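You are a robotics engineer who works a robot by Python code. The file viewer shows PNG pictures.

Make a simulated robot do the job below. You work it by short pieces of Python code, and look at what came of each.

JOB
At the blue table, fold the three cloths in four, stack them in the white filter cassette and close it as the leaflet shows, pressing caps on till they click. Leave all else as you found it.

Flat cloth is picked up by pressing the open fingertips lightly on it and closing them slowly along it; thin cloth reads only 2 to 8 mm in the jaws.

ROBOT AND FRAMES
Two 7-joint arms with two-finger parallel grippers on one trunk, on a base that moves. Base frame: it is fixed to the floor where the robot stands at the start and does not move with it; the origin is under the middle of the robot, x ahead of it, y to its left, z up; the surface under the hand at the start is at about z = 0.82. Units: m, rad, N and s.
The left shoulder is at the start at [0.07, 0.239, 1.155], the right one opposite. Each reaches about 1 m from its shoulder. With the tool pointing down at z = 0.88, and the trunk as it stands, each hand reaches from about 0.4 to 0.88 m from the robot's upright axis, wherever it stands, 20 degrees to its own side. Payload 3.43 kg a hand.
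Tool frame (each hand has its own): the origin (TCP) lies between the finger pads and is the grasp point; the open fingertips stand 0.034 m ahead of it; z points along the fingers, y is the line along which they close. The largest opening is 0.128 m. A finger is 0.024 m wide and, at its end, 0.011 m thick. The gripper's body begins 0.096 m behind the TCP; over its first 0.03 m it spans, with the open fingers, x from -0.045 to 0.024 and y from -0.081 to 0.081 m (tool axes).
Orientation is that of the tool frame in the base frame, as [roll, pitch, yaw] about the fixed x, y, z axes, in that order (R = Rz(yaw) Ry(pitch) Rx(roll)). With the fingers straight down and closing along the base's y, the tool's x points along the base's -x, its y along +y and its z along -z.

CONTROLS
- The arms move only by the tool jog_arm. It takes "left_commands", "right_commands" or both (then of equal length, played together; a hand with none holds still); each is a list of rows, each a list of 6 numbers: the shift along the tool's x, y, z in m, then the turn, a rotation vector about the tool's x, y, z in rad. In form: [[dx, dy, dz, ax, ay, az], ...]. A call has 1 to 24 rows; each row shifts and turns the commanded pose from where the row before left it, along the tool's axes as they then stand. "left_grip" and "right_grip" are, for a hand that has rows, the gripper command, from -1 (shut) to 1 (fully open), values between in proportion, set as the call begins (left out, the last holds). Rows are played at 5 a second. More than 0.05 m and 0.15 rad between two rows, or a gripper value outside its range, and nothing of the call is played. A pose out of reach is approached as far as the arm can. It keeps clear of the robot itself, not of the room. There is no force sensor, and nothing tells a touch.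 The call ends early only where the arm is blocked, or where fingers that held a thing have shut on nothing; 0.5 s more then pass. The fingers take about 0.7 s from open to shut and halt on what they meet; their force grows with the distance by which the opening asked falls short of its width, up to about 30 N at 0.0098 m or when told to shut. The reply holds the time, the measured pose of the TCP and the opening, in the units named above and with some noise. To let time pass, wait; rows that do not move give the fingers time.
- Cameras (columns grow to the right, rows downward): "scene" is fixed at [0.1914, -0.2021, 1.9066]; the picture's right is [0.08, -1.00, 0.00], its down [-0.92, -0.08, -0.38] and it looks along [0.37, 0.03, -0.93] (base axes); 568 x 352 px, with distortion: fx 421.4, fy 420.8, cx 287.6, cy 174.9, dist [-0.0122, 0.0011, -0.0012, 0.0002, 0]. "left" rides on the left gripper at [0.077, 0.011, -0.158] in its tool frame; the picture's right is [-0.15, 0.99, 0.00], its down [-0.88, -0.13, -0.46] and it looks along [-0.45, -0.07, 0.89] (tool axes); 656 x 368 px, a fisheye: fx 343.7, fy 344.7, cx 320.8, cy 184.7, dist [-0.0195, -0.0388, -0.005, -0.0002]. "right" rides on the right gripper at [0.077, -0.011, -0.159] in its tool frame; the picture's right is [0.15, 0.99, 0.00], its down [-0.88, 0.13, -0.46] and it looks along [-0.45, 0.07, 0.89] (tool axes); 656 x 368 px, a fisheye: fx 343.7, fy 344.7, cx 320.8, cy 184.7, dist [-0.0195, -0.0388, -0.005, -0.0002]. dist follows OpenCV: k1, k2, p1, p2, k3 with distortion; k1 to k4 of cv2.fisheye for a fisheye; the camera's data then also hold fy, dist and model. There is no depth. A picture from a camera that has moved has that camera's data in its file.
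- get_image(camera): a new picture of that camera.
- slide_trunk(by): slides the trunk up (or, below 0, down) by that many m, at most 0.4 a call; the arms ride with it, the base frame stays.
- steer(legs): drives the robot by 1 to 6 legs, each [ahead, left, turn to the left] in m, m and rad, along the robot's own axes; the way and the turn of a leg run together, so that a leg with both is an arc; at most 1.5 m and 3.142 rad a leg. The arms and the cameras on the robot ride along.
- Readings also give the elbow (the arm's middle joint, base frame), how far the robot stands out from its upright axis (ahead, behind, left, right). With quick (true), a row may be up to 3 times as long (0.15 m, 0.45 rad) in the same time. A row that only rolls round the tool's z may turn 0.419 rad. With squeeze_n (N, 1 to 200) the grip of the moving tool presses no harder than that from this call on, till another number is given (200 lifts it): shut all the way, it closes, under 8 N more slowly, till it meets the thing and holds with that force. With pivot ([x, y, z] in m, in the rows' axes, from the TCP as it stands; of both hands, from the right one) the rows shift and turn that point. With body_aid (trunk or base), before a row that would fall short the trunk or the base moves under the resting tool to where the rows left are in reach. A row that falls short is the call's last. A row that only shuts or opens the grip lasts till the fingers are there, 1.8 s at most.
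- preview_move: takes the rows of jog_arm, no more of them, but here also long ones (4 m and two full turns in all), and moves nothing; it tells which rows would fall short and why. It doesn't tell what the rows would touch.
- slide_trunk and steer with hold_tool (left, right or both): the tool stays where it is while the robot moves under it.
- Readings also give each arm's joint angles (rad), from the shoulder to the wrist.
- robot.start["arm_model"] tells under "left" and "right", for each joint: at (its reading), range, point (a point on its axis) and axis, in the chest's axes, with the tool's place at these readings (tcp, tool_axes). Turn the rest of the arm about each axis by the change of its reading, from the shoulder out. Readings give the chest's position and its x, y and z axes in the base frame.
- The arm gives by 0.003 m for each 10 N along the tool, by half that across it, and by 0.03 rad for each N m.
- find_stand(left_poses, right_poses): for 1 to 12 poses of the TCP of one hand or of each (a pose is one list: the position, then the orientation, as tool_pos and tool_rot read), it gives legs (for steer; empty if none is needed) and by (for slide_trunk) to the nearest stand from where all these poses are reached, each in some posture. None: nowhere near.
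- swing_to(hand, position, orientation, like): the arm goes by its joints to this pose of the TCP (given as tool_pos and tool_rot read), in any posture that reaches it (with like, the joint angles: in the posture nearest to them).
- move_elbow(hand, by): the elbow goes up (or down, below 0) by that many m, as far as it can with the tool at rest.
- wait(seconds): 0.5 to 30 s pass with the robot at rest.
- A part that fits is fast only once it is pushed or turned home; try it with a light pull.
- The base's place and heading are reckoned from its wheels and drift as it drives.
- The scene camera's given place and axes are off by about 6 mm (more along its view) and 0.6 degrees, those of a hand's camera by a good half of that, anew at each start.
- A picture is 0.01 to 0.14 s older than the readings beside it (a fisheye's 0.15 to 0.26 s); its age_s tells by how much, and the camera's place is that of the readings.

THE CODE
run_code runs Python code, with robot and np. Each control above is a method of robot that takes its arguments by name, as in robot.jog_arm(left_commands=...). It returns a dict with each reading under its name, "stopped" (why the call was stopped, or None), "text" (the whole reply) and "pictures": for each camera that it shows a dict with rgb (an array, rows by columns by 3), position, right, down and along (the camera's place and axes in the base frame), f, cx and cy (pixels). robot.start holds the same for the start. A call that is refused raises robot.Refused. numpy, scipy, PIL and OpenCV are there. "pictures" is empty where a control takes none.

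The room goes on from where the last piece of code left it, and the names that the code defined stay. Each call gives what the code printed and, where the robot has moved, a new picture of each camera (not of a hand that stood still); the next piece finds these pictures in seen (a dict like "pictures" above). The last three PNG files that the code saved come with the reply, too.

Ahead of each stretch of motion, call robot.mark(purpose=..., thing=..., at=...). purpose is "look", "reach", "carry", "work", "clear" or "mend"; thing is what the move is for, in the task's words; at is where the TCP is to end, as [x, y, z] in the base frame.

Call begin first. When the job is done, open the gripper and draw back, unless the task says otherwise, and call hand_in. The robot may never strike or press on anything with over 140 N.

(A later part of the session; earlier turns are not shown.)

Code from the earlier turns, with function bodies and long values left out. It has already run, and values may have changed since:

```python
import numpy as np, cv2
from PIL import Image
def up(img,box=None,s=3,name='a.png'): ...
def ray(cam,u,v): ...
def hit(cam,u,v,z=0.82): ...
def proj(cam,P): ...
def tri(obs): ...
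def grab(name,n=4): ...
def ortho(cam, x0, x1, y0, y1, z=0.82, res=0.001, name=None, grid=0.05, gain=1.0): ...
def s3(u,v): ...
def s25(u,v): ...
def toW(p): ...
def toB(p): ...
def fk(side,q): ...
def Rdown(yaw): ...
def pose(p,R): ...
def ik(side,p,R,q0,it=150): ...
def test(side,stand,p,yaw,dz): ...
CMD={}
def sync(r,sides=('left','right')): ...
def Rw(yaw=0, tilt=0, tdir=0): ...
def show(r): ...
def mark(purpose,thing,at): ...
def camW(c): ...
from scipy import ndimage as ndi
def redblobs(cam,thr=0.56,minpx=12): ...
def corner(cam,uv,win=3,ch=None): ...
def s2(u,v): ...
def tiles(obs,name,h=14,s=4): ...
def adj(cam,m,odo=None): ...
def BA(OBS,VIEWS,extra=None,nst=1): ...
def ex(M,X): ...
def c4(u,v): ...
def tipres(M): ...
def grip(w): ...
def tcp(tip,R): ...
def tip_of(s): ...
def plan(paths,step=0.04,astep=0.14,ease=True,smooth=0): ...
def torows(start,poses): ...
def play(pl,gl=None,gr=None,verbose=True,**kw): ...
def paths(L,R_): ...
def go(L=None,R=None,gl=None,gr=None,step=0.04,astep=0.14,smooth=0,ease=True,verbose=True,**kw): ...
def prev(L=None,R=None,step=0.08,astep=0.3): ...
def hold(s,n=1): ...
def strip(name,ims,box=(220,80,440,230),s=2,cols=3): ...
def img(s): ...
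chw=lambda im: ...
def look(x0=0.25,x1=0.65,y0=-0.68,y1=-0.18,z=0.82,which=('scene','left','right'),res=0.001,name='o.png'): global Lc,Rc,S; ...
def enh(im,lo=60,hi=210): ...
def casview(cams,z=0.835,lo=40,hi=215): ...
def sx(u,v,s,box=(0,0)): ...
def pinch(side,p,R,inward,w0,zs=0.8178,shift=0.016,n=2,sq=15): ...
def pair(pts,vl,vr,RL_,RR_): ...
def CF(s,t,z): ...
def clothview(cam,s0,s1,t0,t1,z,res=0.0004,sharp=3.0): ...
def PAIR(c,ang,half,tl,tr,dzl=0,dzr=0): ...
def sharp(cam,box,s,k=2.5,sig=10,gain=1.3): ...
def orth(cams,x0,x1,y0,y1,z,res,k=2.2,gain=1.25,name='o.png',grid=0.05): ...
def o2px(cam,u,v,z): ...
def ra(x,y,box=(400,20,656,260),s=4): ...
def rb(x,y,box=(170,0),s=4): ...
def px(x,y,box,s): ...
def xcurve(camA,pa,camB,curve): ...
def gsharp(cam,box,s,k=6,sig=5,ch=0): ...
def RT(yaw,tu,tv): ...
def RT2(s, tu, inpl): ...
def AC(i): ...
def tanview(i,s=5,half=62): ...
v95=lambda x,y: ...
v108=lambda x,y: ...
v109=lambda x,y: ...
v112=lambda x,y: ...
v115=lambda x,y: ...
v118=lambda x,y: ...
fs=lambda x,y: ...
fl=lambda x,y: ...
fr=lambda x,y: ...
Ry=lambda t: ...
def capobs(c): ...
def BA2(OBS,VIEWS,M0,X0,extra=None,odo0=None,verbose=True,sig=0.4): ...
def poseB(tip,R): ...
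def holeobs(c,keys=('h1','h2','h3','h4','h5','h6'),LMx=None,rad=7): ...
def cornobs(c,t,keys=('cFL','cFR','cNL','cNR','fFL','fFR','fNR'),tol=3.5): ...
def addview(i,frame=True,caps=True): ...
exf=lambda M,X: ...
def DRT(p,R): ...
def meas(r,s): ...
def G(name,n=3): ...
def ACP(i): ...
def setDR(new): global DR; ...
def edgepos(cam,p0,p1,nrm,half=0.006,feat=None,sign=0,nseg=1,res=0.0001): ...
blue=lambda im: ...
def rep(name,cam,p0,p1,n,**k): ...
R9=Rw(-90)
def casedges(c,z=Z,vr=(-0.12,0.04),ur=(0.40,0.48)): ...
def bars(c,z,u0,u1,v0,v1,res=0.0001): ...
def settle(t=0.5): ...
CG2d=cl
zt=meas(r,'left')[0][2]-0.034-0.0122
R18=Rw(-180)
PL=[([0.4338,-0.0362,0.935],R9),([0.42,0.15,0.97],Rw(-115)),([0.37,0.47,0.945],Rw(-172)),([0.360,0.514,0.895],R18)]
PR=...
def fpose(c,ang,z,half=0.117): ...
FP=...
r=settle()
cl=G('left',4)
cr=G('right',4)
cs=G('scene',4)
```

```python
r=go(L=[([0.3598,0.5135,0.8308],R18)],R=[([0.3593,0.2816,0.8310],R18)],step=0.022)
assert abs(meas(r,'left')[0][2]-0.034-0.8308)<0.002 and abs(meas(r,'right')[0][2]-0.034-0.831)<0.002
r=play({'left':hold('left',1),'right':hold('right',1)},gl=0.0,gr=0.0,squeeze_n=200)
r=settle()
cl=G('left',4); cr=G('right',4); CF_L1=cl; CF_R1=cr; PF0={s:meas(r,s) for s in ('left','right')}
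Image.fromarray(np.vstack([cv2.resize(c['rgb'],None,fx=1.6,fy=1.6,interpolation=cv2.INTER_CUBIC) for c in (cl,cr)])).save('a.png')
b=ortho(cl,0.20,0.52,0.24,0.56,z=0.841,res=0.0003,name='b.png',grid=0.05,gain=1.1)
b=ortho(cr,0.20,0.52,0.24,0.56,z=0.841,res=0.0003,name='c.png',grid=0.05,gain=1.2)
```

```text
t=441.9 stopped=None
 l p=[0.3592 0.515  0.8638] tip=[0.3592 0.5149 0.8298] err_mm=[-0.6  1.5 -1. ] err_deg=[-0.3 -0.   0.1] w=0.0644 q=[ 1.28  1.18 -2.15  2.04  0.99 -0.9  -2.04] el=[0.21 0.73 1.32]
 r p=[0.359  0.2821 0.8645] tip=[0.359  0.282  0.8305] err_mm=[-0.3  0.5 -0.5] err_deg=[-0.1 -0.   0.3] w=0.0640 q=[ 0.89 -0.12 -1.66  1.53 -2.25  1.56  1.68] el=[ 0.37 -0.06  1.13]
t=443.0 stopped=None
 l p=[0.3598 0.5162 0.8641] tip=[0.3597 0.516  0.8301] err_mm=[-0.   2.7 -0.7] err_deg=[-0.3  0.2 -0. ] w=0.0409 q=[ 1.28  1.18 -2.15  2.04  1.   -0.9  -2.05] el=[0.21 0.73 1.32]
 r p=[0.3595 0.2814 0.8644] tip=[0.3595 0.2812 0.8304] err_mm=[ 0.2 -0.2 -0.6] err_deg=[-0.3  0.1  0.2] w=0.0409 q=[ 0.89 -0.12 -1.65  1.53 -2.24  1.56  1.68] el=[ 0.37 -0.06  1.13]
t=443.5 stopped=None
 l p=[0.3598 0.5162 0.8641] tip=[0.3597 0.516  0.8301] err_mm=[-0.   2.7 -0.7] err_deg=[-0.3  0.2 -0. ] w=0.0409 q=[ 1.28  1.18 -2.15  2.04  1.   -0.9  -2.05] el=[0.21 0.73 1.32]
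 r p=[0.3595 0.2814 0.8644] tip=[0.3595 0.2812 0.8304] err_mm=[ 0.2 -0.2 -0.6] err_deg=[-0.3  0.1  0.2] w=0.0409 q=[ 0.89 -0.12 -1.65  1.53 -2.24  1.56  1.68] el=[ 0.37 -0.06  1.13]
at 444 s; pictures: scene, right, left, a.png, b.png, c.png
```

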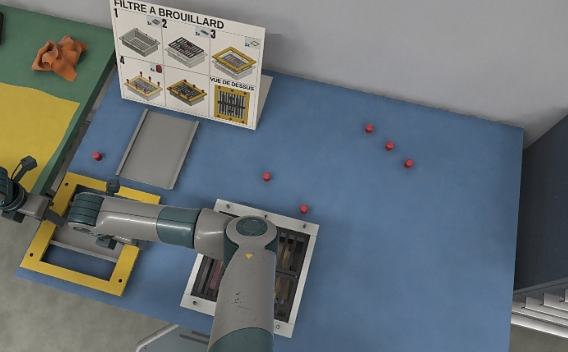

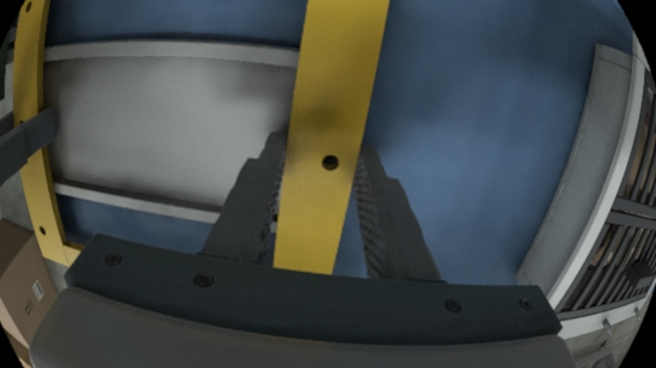

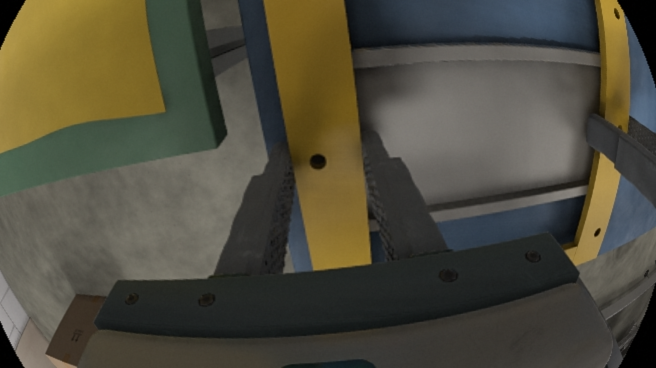

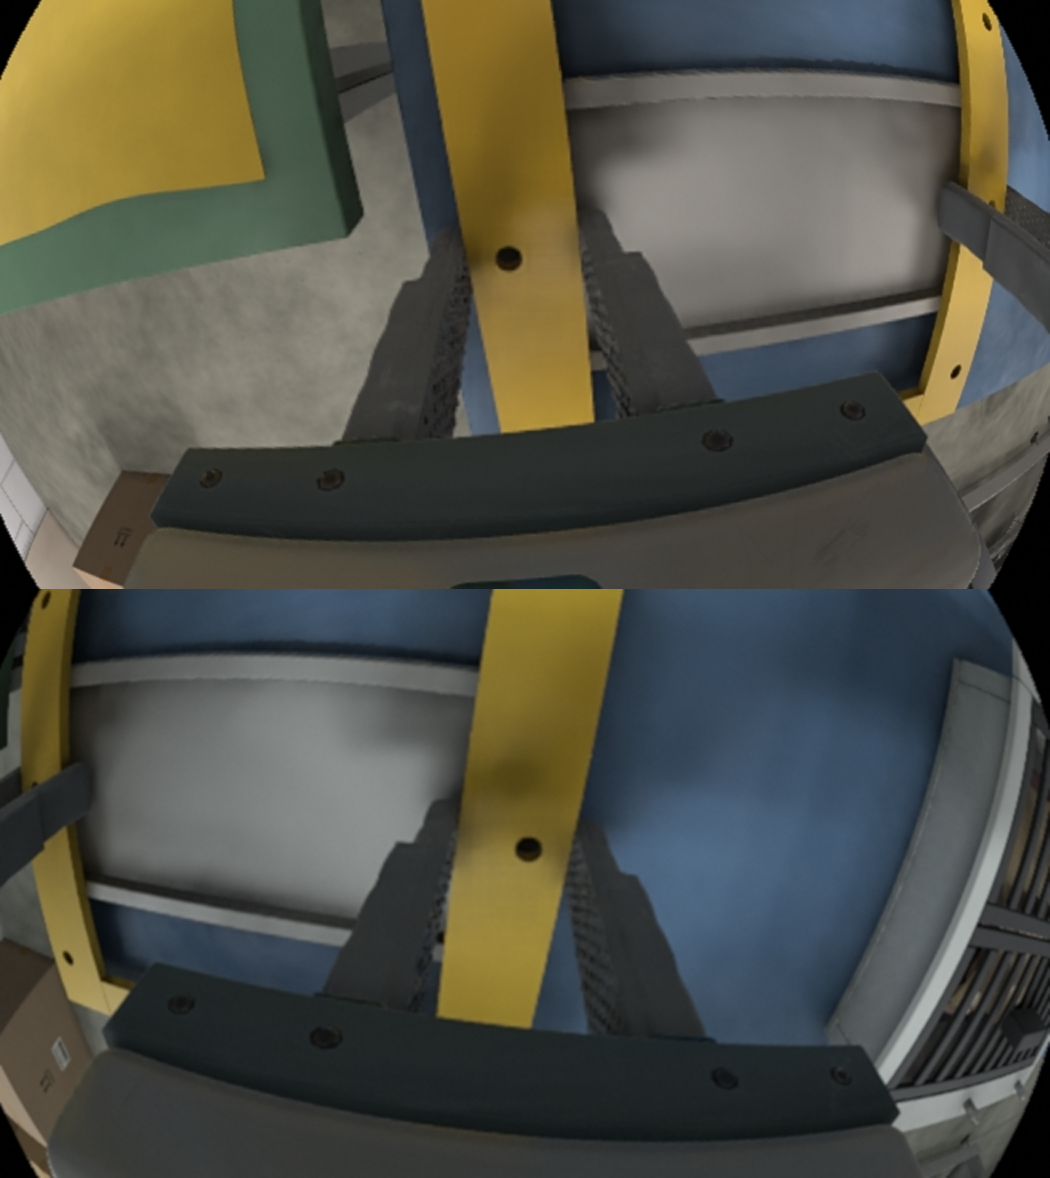

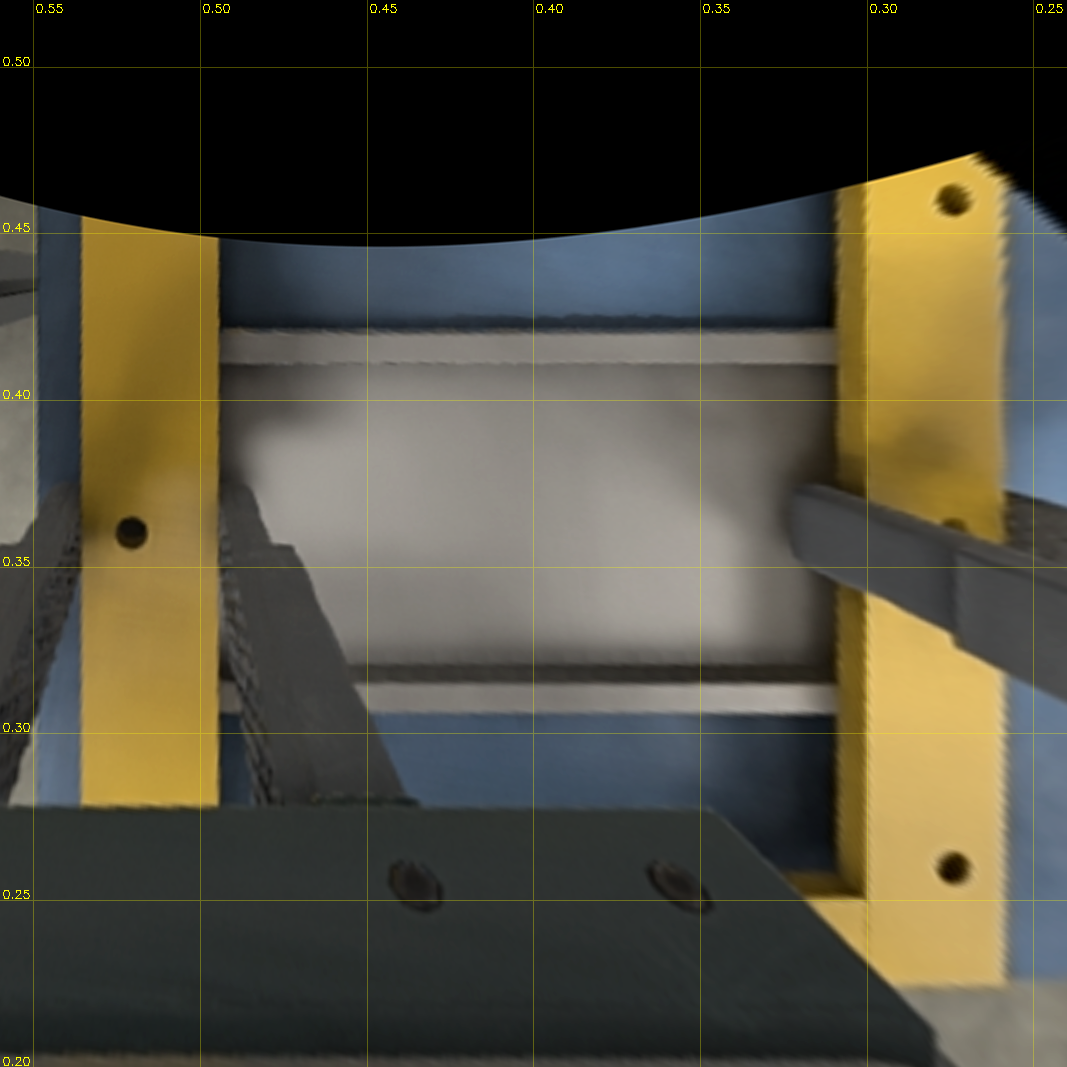

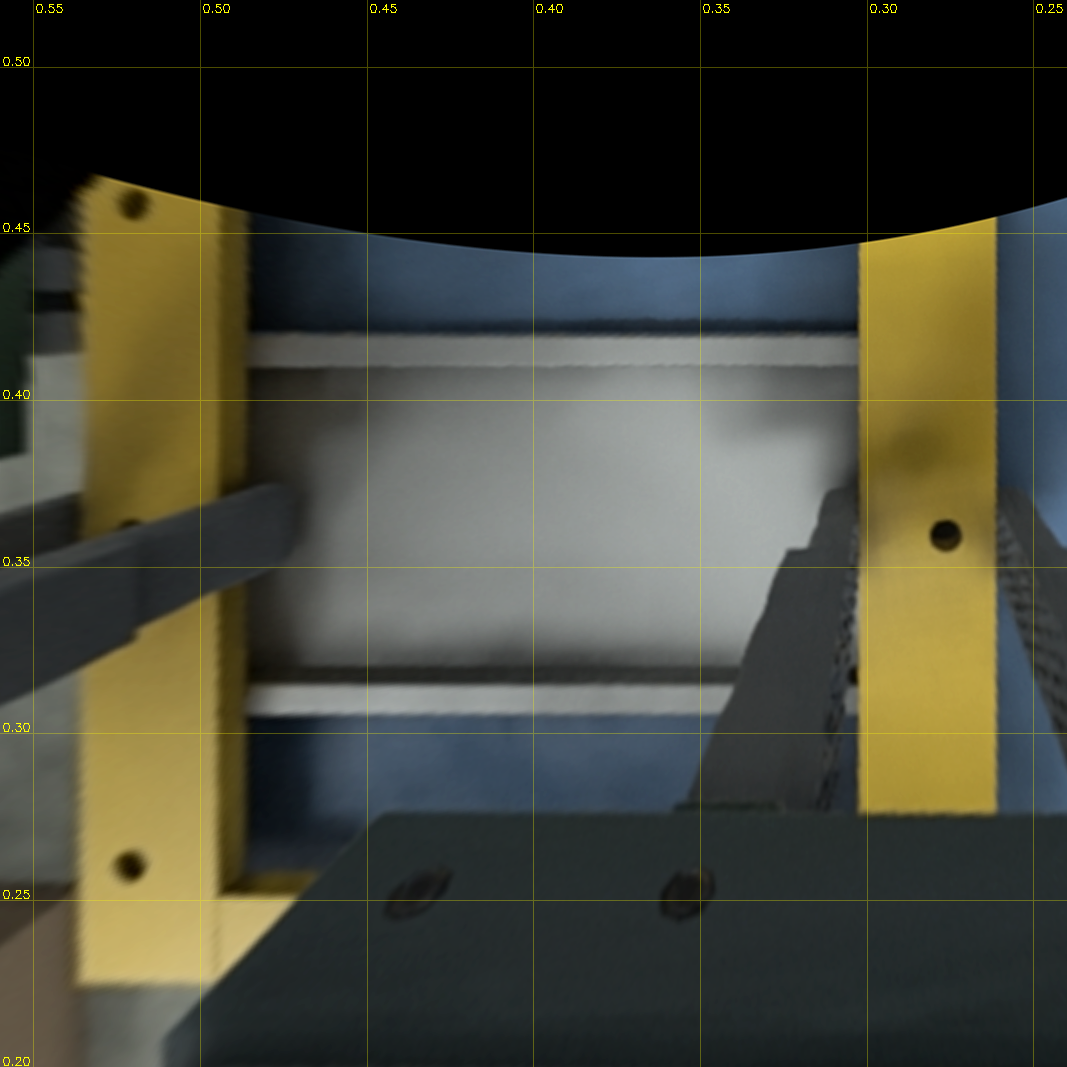

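```python
CMD['left']=(CMD['left'][0]+[0.0003,0.0023,0],CMD['left'][1]); CMD['right']=(CMD['right'][0]+[0.0001,0.0011,0.0002],CMD['right'][1])
def fp(c,ang,z,half=0.1173):
    a=np.radians(ang); d=np.array([-np.sin(a),np.cos(a)])
    return ([c[0]+half*d[0],c[1]+half*d[1],z],Rw(-180+ang)),([c[0]-half*d[0],c[1]-half*d[1],z],Rw(-180+ang))
def fgo(seq,**kw):
    P=[fp(*s) for s in seq]; return go(L=[p[0] for p in P],R=[p[1] for p in P],**kw)
mark('carry','yellow frame',tcp([0.262,-0.034,0.882],R9))
r=fgo([((0.3597,0.399),0,0.861)],step=0.01)
cl=G('left',4); cr=G('right',4); CF_L2=cl; CF_R2=cr
def ov(a,b,box,s=3):
    A=a['rgb'][...,0].astype(float); B=b['rgb'][...,0].astype(float)
    im=np.stack([A,B,B],-1).clip(0,255).astype(np.uint8)
    return cv2.resize(im[box[1]:box[3],box[0]:box[2]],None,fx=s,fy=s,interpolation=cv2.INTER_CUBIC)
Image.fromarray(ov(CF_L1,cl,(230,0,656,280))).save('a.png'); Image.fromarray(ov(CF_R1,cr,(0,0,426,280))).save('b.png')
```

```text
t=444.9 stopped=None
 l p=[0.3593 0.5159 0.8939] tip=[0.3592 0.5158 0.8599] err_mm=[-0.4 -0.4 -1.1] err_deg=[-0.2  0.2  0.1] w=0.0409 q=[ 1.33  1.23 -2.13  2.1   1.03 -0.96 -2.07] el=[0.2  0.73 1.34]
 r p=[0.3593 0.2811 0.8943] tip=[0.3592 0.281  0.8603] err_mm=[-0.4 -0.6 -0.7] err_deg=[-0.2  0.1  0.2] w=0.0409 q=[ 0.92 -0.11 -1.62  1.59 -2.22  1.61  1.71] el=[ 0.37 -0.06  1.14]
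at 445 s; pictures: scene, right, left, a.png, b.png
```

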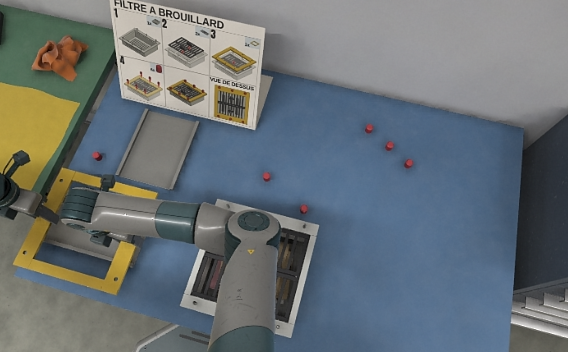

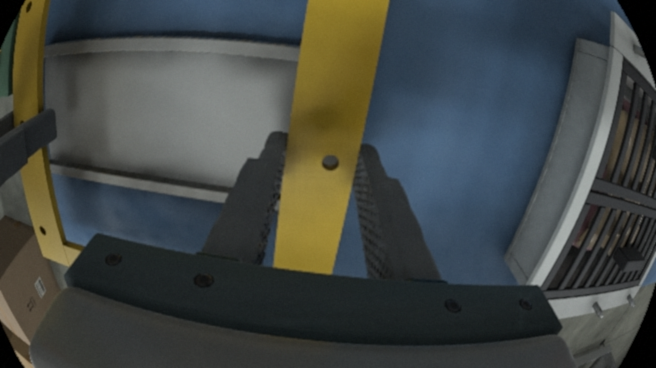

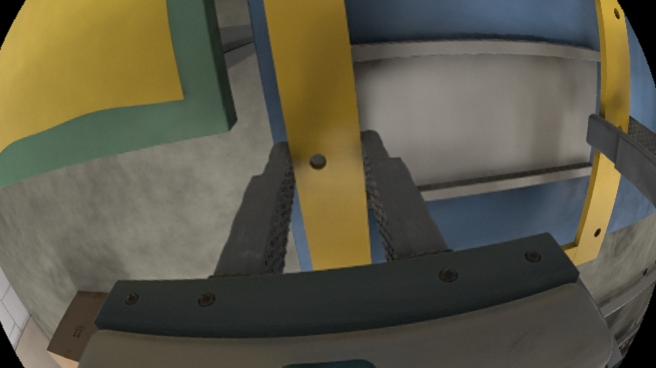

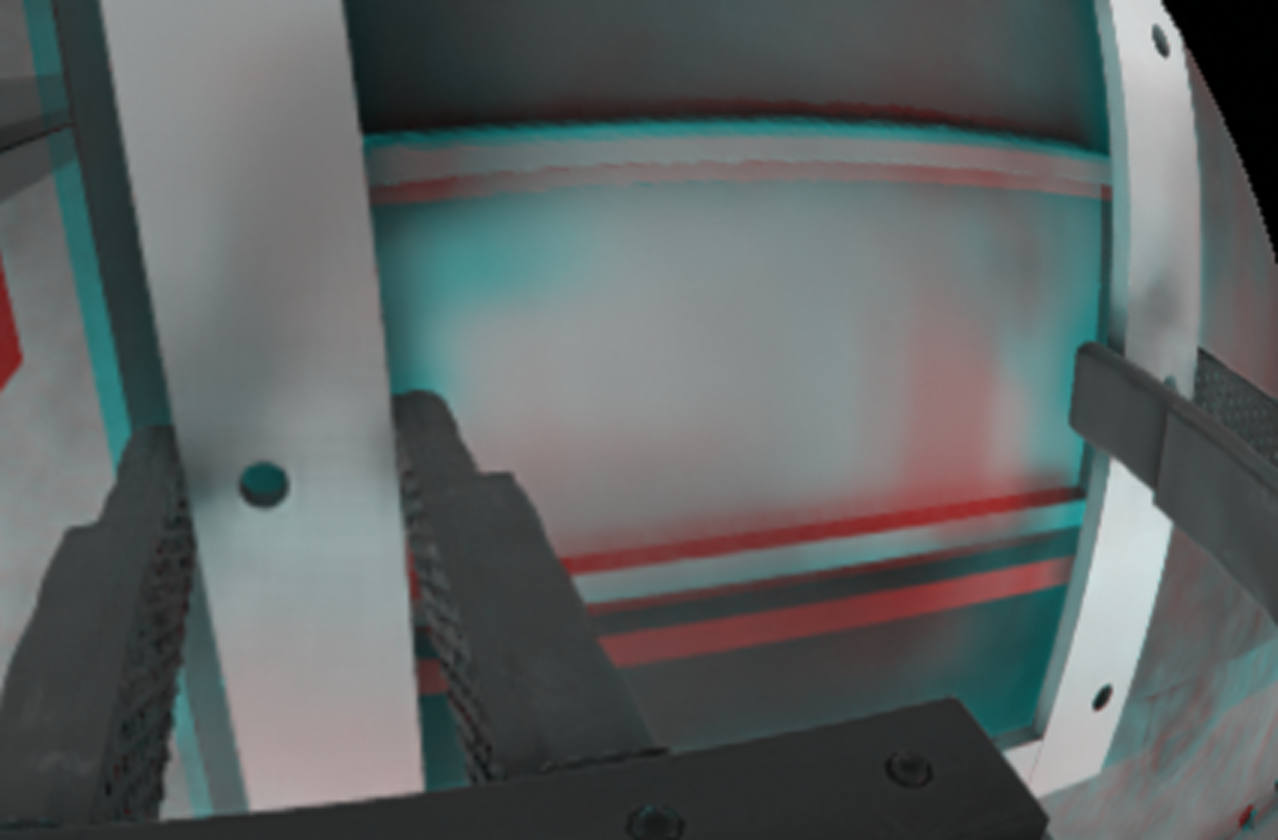

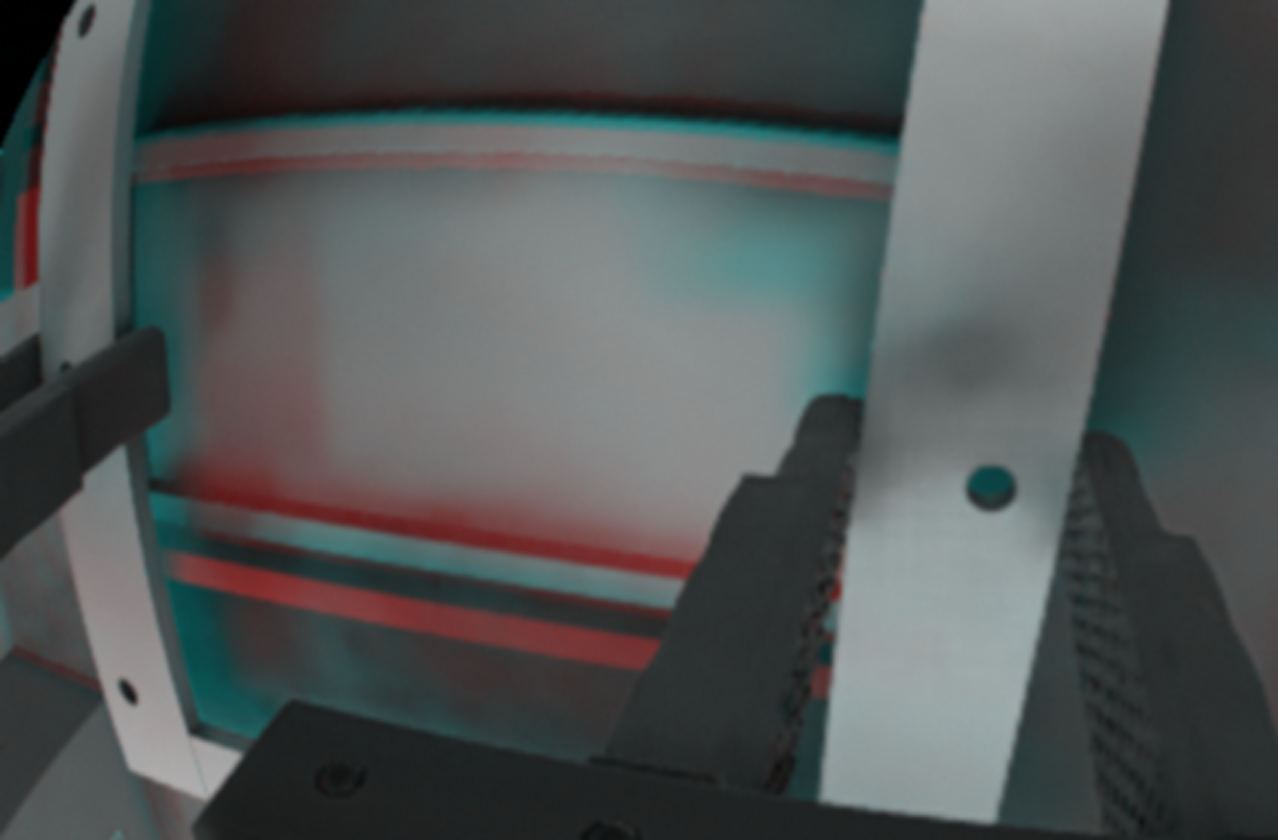

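```python
seq=[((0.3597,0.399),0,0.89)]
for t in np.linspace(0,1,16)[1:]:
    s=t*t*(3-2*t)*0.5+0.5*t
    seq.append(((0.3597+0.0205*s+0.05*np.sin(np.pi*s),0.399-0.4335*s),90*s,0.89+0.065*min(1,t/0.25)**0.7-0.012*max(0,(t-0.75)/0.25)))
seq.append(((0.3802,-0.0345),90,0.918))
P=[fp(*s) for s in seq]
r=prev(L=[p[0] for p in P],R=[p[1] for p in P])
assert 'every row' in r['text']
r=fgo(seq,step=[0.02]+[0.035]*15+[0.015],astep=0.1)
r=settle()
cl=G('left',4); cr=G('right',4); cs=G('scene',4); CF_L3=cl; CF_R3=cr
Image.fromarray(np.vstack([cv2.resize(c['rgb'],None,fx=1.6,fy=1.6,interpolation=cv2.INTER_CUBIC) for c in (cl,cr)])).save('a.png')
b=ortho(cl,0.22,0.54,-0.19,0.13,z=0.8836,res=0.0003,name='b.png',grid=0.05,gain=1.2)
b=ortho(cr,0.22,0.54,-0.19,0.13,z=0.8836,res=0.0003,name='c.png',grid=0.05,gain=1.3)
```

```text
every row is in reach
t=450.6 stopped=None
 l p=[ 0.2636 -0.0345  0.953 ] tip=[ 0.2634 -0.0346  0.919 ] err_mm=[0.7 0.  1. ] err_deg=[-0.2  0.4  0.4] w=0.0409 q=[ 1.03 -0.08 -1.75  1.99  1.02 -1.67  0.52] el=[0.4  0.28 1.17]
 r p=[ 0.498  -0.0343  0.9516] tip=[ 0.4979 -0.0342  0.9176] err_mm=[ 0.5  0.2 -0.4] err_deg=[0.1 0.2 0.4] w=0.0409 q=[ 1.22  0.58 -1.67  1.88 -1.95  1.39 -0.23] el=[ 0.39 -0.35  1.26]
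t=451.1 stopped=None
 l p=[ 0.2636 -0.0347  0.953 ] tip=[ 0.2634 -0.0348  0.919 ] err_mm=[ 0.7 -0.2  1. ] err_deg=[-0.2  0.4  0.4] w=0.0409 q=[ 1.03 -0.08 -1.75  1.99  1.02 -1.67  0.52] el=[0.4  0.27 1.17]
 r p=[ 0.498  -0.0344  0.9516] tip=[ 0.4979 -0.0343  0.9176] err_mm=[ 0.5  0.1 -0.4] err_deg=[0.1 0.2 0.4] w=0.0409 q=[ 1.22  0.58 -1.67  1.88 -1.95  1.39 -0.23] el=[ 0.39 -0.35  1.26]
at 451 s; pictures: scene, right, left, a.png, b.png, c.png
```

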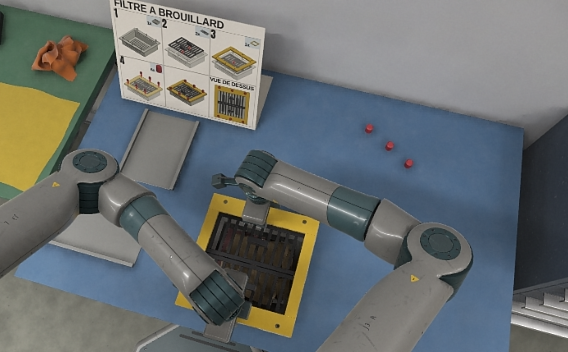

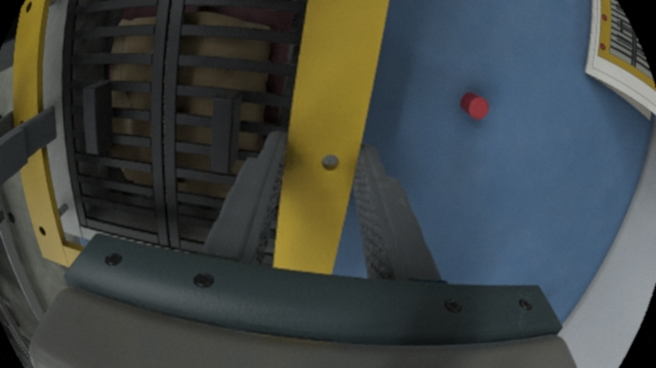

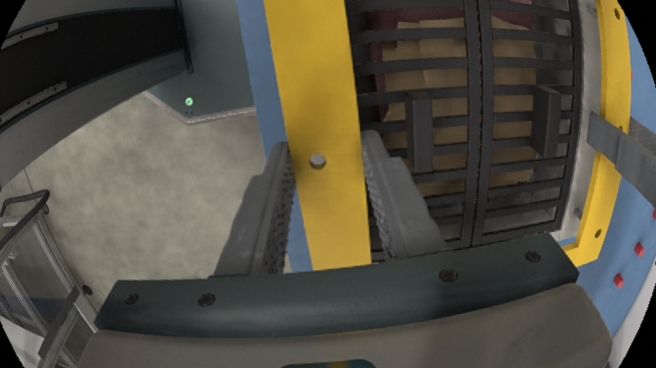

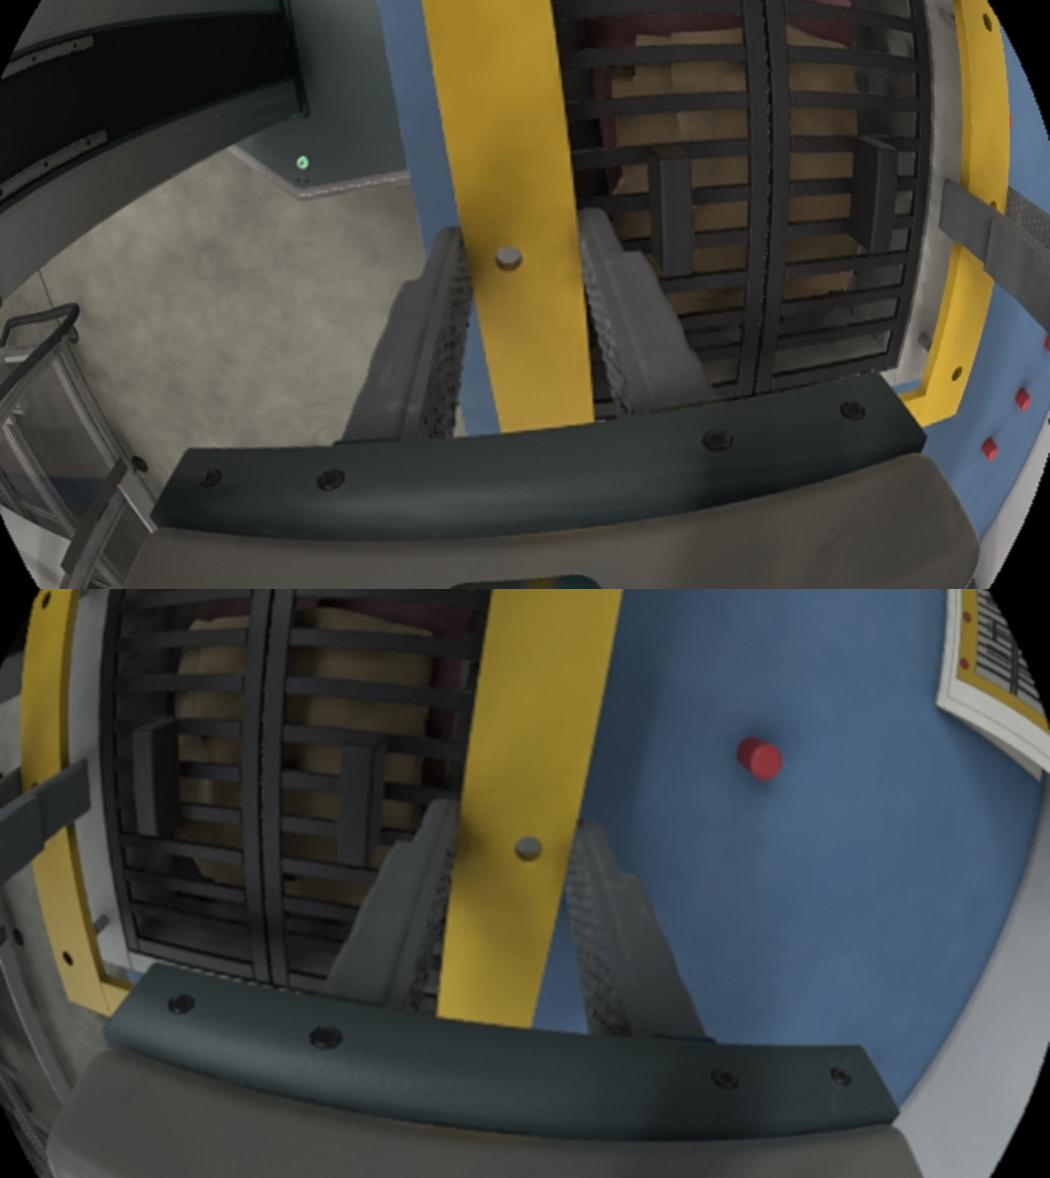

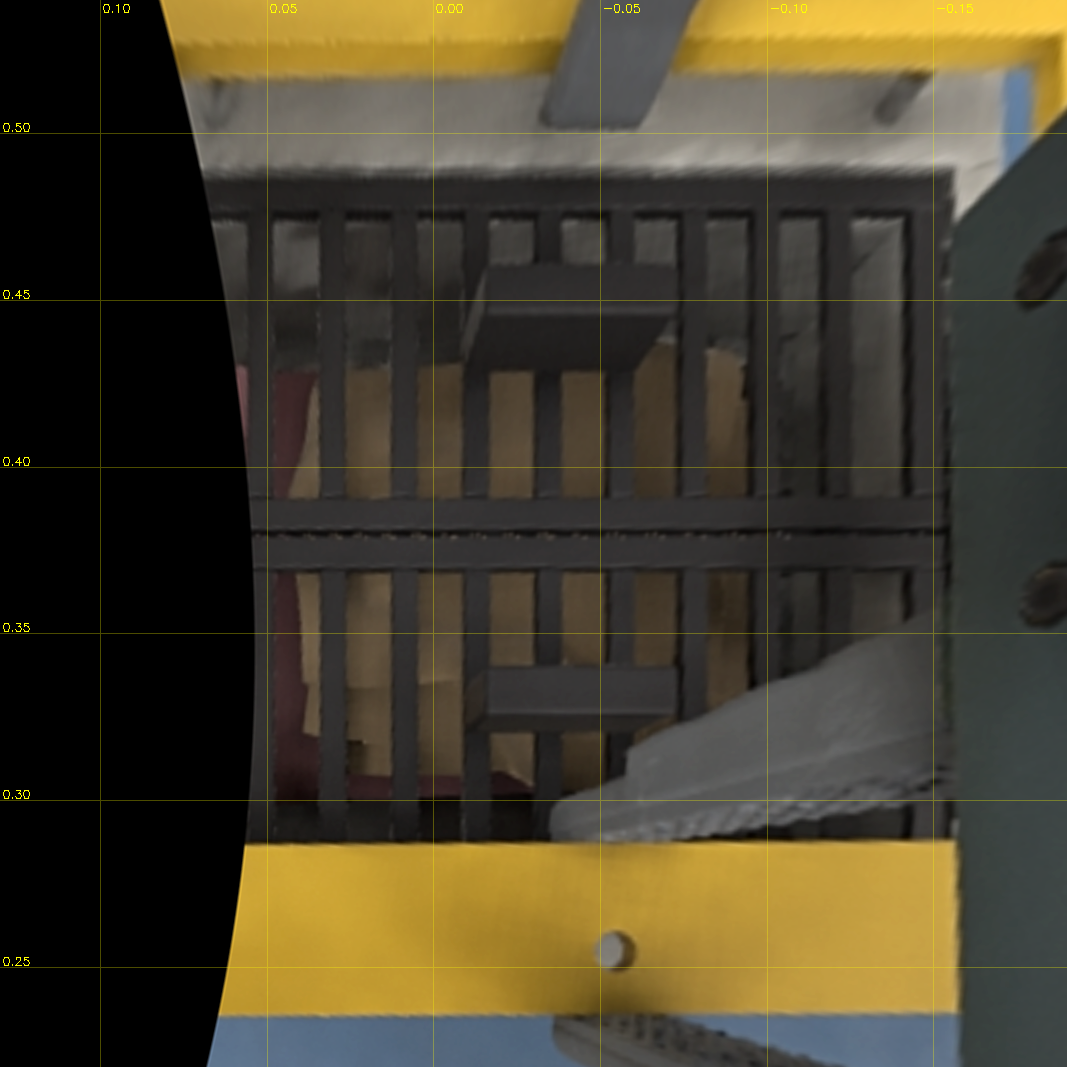

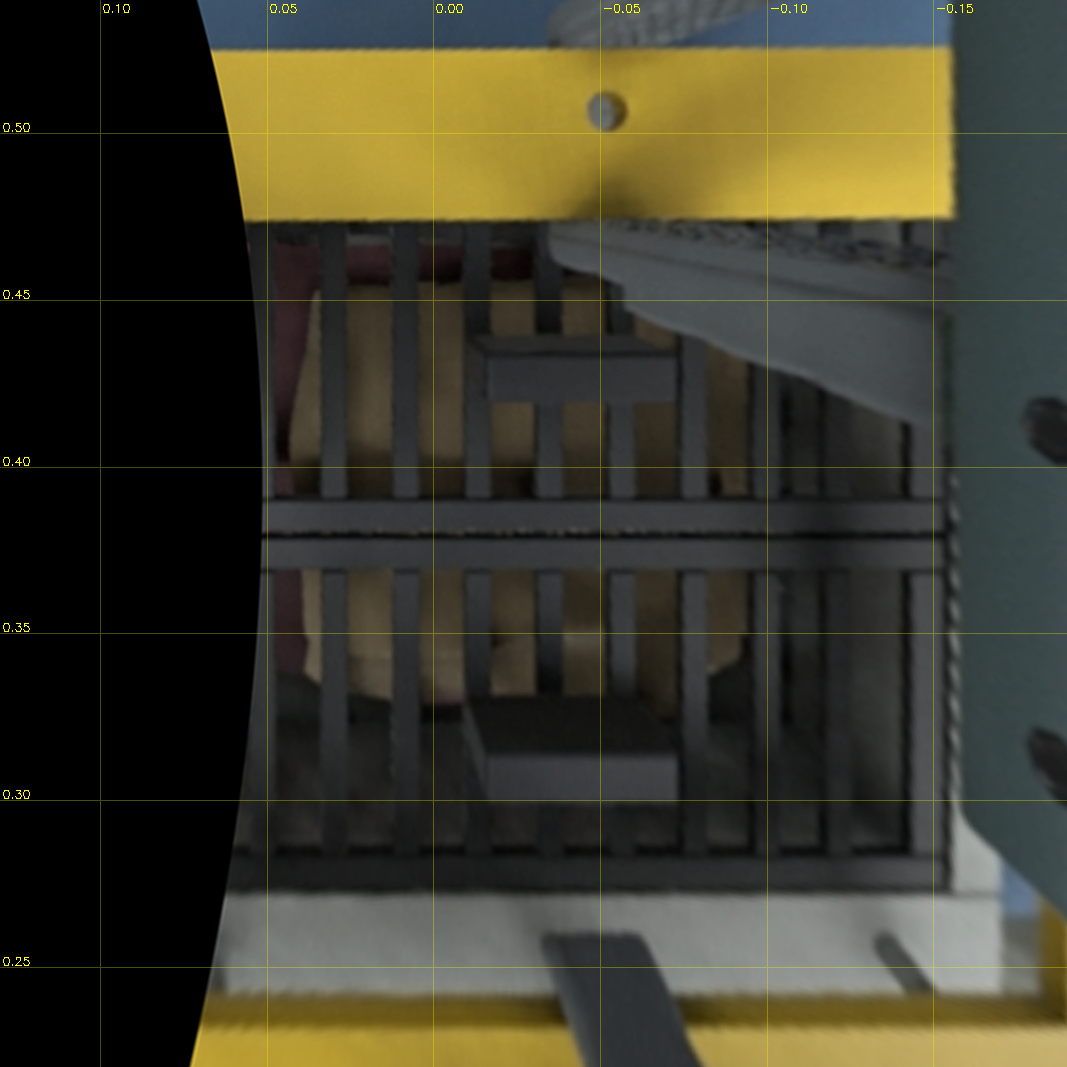

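```python
def blobc(c,p,z,half=0.009,res=0.0002,feat=lambda a:a[...,0]-a[...,2],dark=True):
    o=ortho(c,p[0]-half,p[0]+half,p[1]-half,p[1]+half,z=z,res=res,grid=0).astype(float)
    F=feat(o); bg=np.median(np.r_[F[0],F[-1],F[:,0],F[:,-1]]); D=(bg-F) if dark else (F-bg)
    lab,n=ndi.label(D>0.45*D.max()); k=lab[np.unravel_index(np.argmax(ndi.gaussian_filter(D,3)),D.shape)]; m=ndi.binary_fill_holes(lab==k)
    cy,cx=ndi.center_of_mass(m); return np.array([p[0]+half-cy*res,p[1]+half-cx*res]),2*np.sqrt(m.sum()/np.pi)*res
def valley(c,z,u,v0,v1,half=0.004):
    us=np.arange(u-half,u+half,0.0001); vs=np.linspace(v0,v1,60)
    uv=proj(c,np.stack(np.broadcast_arrays(us[:,None],vs[None,:],z),-1)).astype(np.float32)
    V=cv2.remap(c['rgb'].astype(np.float32)[...,2],uv[...,0],uv[...,1],cv2.INTER_CUBIC).mean(1); V=ndi.gaussian_filter1d(V,3)
    d=np.clip(np.median(V)-V,0,None); d=np.clip(d-0.4*d.max(),0,None); return (us*d).sum()/d.sum()
zg=0.8807
def ref(c,ul=(0.345,0.365),ur=(0.40,0.42)):
    o={}
    o['in_near']=0.370+edgepos(c,[0.370,-0.005,zg],[0.370,0.0,zg],[1,0,0],half=0.003,sign=-1)[0]
    o['in_far']=0.390+edgepos(c,[0.390,-0.005,zg],[0.390,0.0,zg],[1,0,0],half=0.003,sign=1)[0]
    o['seam']=[valley(c,zg,0.380,a,a+0.05) for a in (-0.14,-0.07,0.0)]
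    o['bars1']=bars(c,zg,*ul,-0.025,0.02); o['bars2']=bars(c,zg,*ur,-0.025,0.02)
    return o
for n,c in (('prevL',CG2d),('L',cl),('R',cr)): print(n,c['position'].round(4),ref(c))
print(casedges(CG2d)['far_out'],casedges(CG2d)['near_out'])
zL=meas(r,'left')[0][2]-0.034+0.0109; zR=meas(r,'right')[0][2]-0.034+0.0106
print('hole L',blobc(cl,(0.2575,-0.035),zL),'hole R',blobc(cr,(0.503,-0.034),zR))
print('L sees far holes',blobc(cl,(0.503,-0.134),zR),blobc(cl,(0.503,0.066),zR))
print('R sees near holes',blobc(cr,(0.257,-0.134),zL),blobc(cr,(0.257,0.066),zL))
for p in [(0.257,-0.134),(0.503,-0.134),(0.503,0.066),(0.257,0.066)]: print('S',p,blobc(cs,p,0.929))
for p in [(0.2575,-0.035),(0.504,-0.035)]: print('pin base prevL',p,blobc(CG2d,p,0.8836,half=0.006,feat=lambda a:a.mean(2)))
ortho(cs,0.22,0.54,-0.19,0.13,z=0.929,res=0.0003,name='a.png',grid=0.05,gain=1.1)
print(0.2417+edgepos(cl,[0.2417,-0.10,zL],[0.2417,0.04,zL],[1,0,0],nseg=4),0.5178+edgepos(cr,[0.5178,-0.10,zR],[0.5178,0.04,zR],[1,0,0],nseg=4))
```

```text
prevL [0.4414 0.0448 1.0865] {'in_near': np.float64(0.36891367681617504), 'in_far': np.float64(0.38765213440994156), 'seam': [np.float64(0.37888965308492656), np.float64(0.3790725144019216), np.float64(0.3793902733620646)], 'bars1': (array([-0.0102,  0.0115]), array([-0.0171, -0.0087,  0.0129])), 'bars2': (array([-0.0176, -0.0102,  0.0041,  0.0116]), array([-0.0086,  0.013 ]))}
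L [0.2718 0.0448 1.1123] {'in_near': np.float64(0.36922321839589234), 'in_far': np.float64(0.39220584754695953), 'seam': [np.float64(0.38212013134608164), np.float64(0.38181440344578066), np.float64(0.38165326616080103)], 'bars1': (array([-0.0178, -0.0109,  0.0041,  0.0109]), array([-0.0092,  0.0125])), 'bars2': (array([-0.0176,  0.0042]), array([-0.0091,  0.0126]))}
R [0.4863 0.0418 1.1093] {'in_near': np.float64(0.36771490719182093), 'in_far': np.float64(0.3908922588263666), 'seam': [np.float64(0.3779240384041345), np.float64(0.37790270968358414), np.float64(0.37797543220021884)], 'bars1': (array([-0.0201, -0.0109,  0.0027,  0.0106]), array([-0.0176, -0.0092,  0.0047,  0.0123])), 'bars2': (array([-0.0185, -0.0109,  0.0033,  0.0107,  0.0194]), array([-0.0091,  0.0124]))}
[0.51902236 0.5189453  0.51889522 0.51886112] [0.24303083 0.24318784 0.24321356 0.24328432]
hole L (array([ 0.25792243, -0.03398701]), np.float64(0.009288418140418454)) hole R (array([ 0.50231815, -0.03281246]), np.float64(0.008719969358408543))
L sees far holes (array([ 0.50547204, -0.13401229]), np.float64(0.00950521320615204)) (array([0.50232273, 0.06650547]), np.float64(0.009055198875836163))
R sees near holes (array([ 0.25777246, -0.13469841]), np.float64(0.008383485126686931)) (array([0.25864813, 0.07283757]), np.float64(0.009769444010451557))
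S (0.257, -0.134) (array([ 0.25661762, -0.13346428]), np.float64(0.009766837087387013))
S (0.503, -0.134) (array([ 0.50203658, -0.13287804]), np.float64(0.009571954744938065))
S (0.503, 0.066) (array([0.5008881 , 0.06624804]), np.float64(0.00952662137112221))
S (0.257, 0.066) (array([0.26279388, 0.06168094]), np.float64(0.009304852983362557))
pin base prevL (0.2575, -0.035) (array([ 0.2561111 , -0.03577612]), np.float64(0.009577273975548634))
pin base prevL (0.504, -0.035) (array([ 0.50523576, -0.03652627]), np.float64(0.008850406589084325))
[0.2432386  0.24319489 0.24292425 0.24278609] [0.51804256 0.51777225 0.5176808  0.51753055]
at 451 s; pictures: a.png
```

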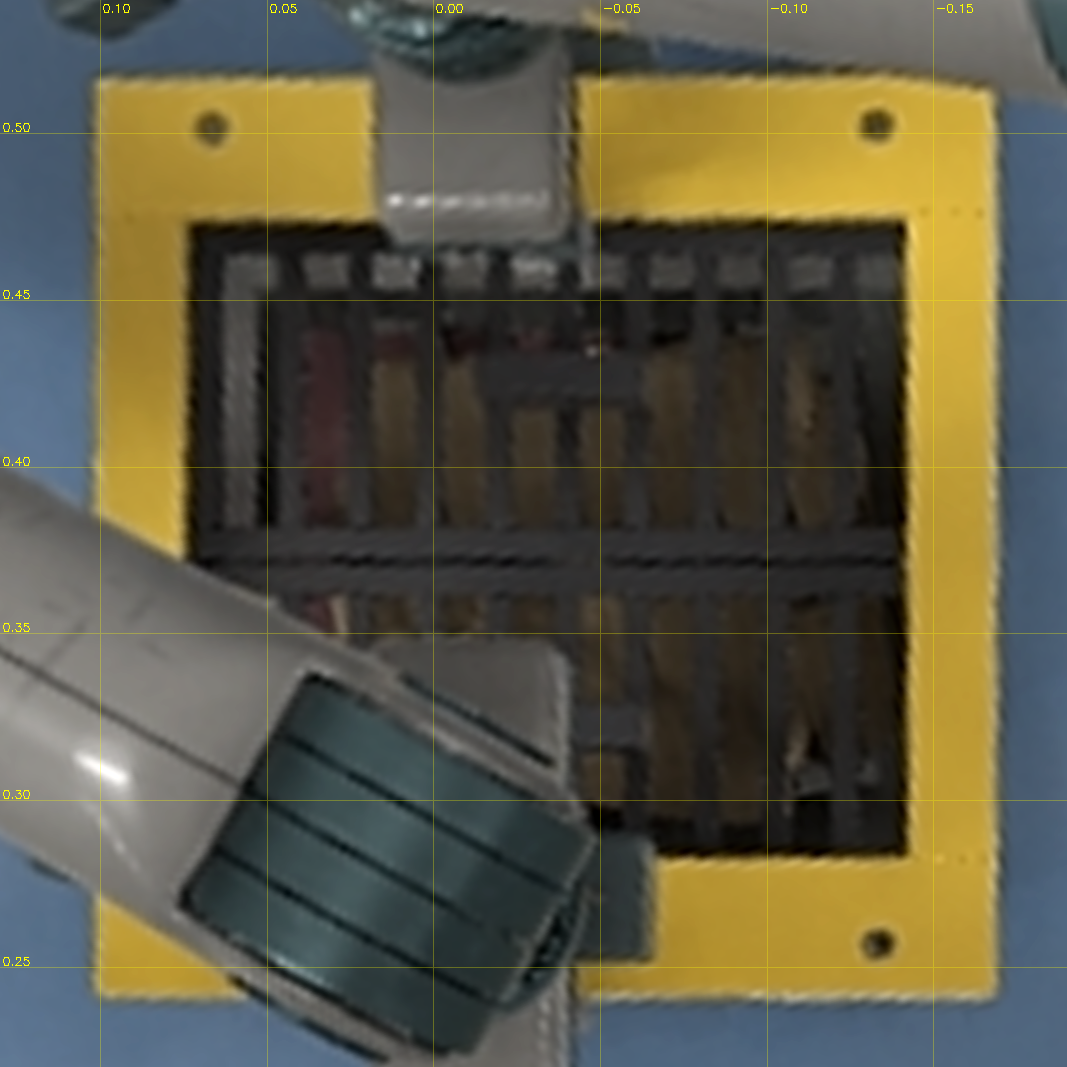

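```python
r=fgo([((0.3804,-0.0359),89.75,0.911),((0.3804,-0.0359),89.75,0.897)],step=0.005,ease=False)
r=settle()
cl=G('left',4); cr=G('right',4); cs=G('scene',4); CF_L4=cl; CF_R4=cr
Image.fromarray(np.vstack([cv2.resize(c['rgb'][60:260,200:450],None,fx=3,fy=3,interpolation=cv2.INTER_CUBIC) for c in (cl,cr)])).save('a.png')
_=ortho(cs,0.22,0.54,-0.19,0.13,z=0.908,res=0.0003,name='b.png',grid=0.05,gain=1.1)
```

```text
t=452.6 stopped=None
 l p=[ 0.2634 -0.0354  0.9318] tip=[ 0.2632 -0.0355  0.8978] err_mm=[ 0.3 -0.   0.8] err_deg=[-0.2  0.4  0.2] w=0.0409 q=[ 1.   -0.08 -1.78  1.95  0.99 -1.64  0.49] el=[0.39 0.28 1.16]
 r p=[ 0.4978 -0.0363  0.9302] tip=[ 0.4977 -0.0362  0.8962] err_mm=[ 0.1  0.2 -0.8] err_deg=[0.2 0.2 0.3] w=0.0409 q=[ 1.19  0.58 -1.68  1.85 -1.98  1.36 -0.24] el=[ 0.39 -0.35  1.25]
t=453.1 stopped=None
 l p=[ 0.2637 -0.0352  0.9316] tip=[ 0.2635 -0.0353  0.8976] err_mm=[0.6 0.2 0.6] err_deg=[-0.2  0.3  0.2] w=0.0409 q=[ 1.   -0.08 -1.78  1.95  0.99 -1.64  0.49] el=[0.39 0.28 1.16]
 r p=[ 0.498  -0.0362  0.9302] tip=[ 0.4979 -0.0361  0.8962] err_mm=[ 0.3  0.2 -0.8] err_deg=[0.2 0.2 0.3] w=0.0409 q=[ 1.19  0.58 -1.68  1.85 -1.98  1.36 -0.24] el=[ 0.39 -0.35  1.25]
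at 453 s; pictures: scene, right, left, a.png, b.png
```

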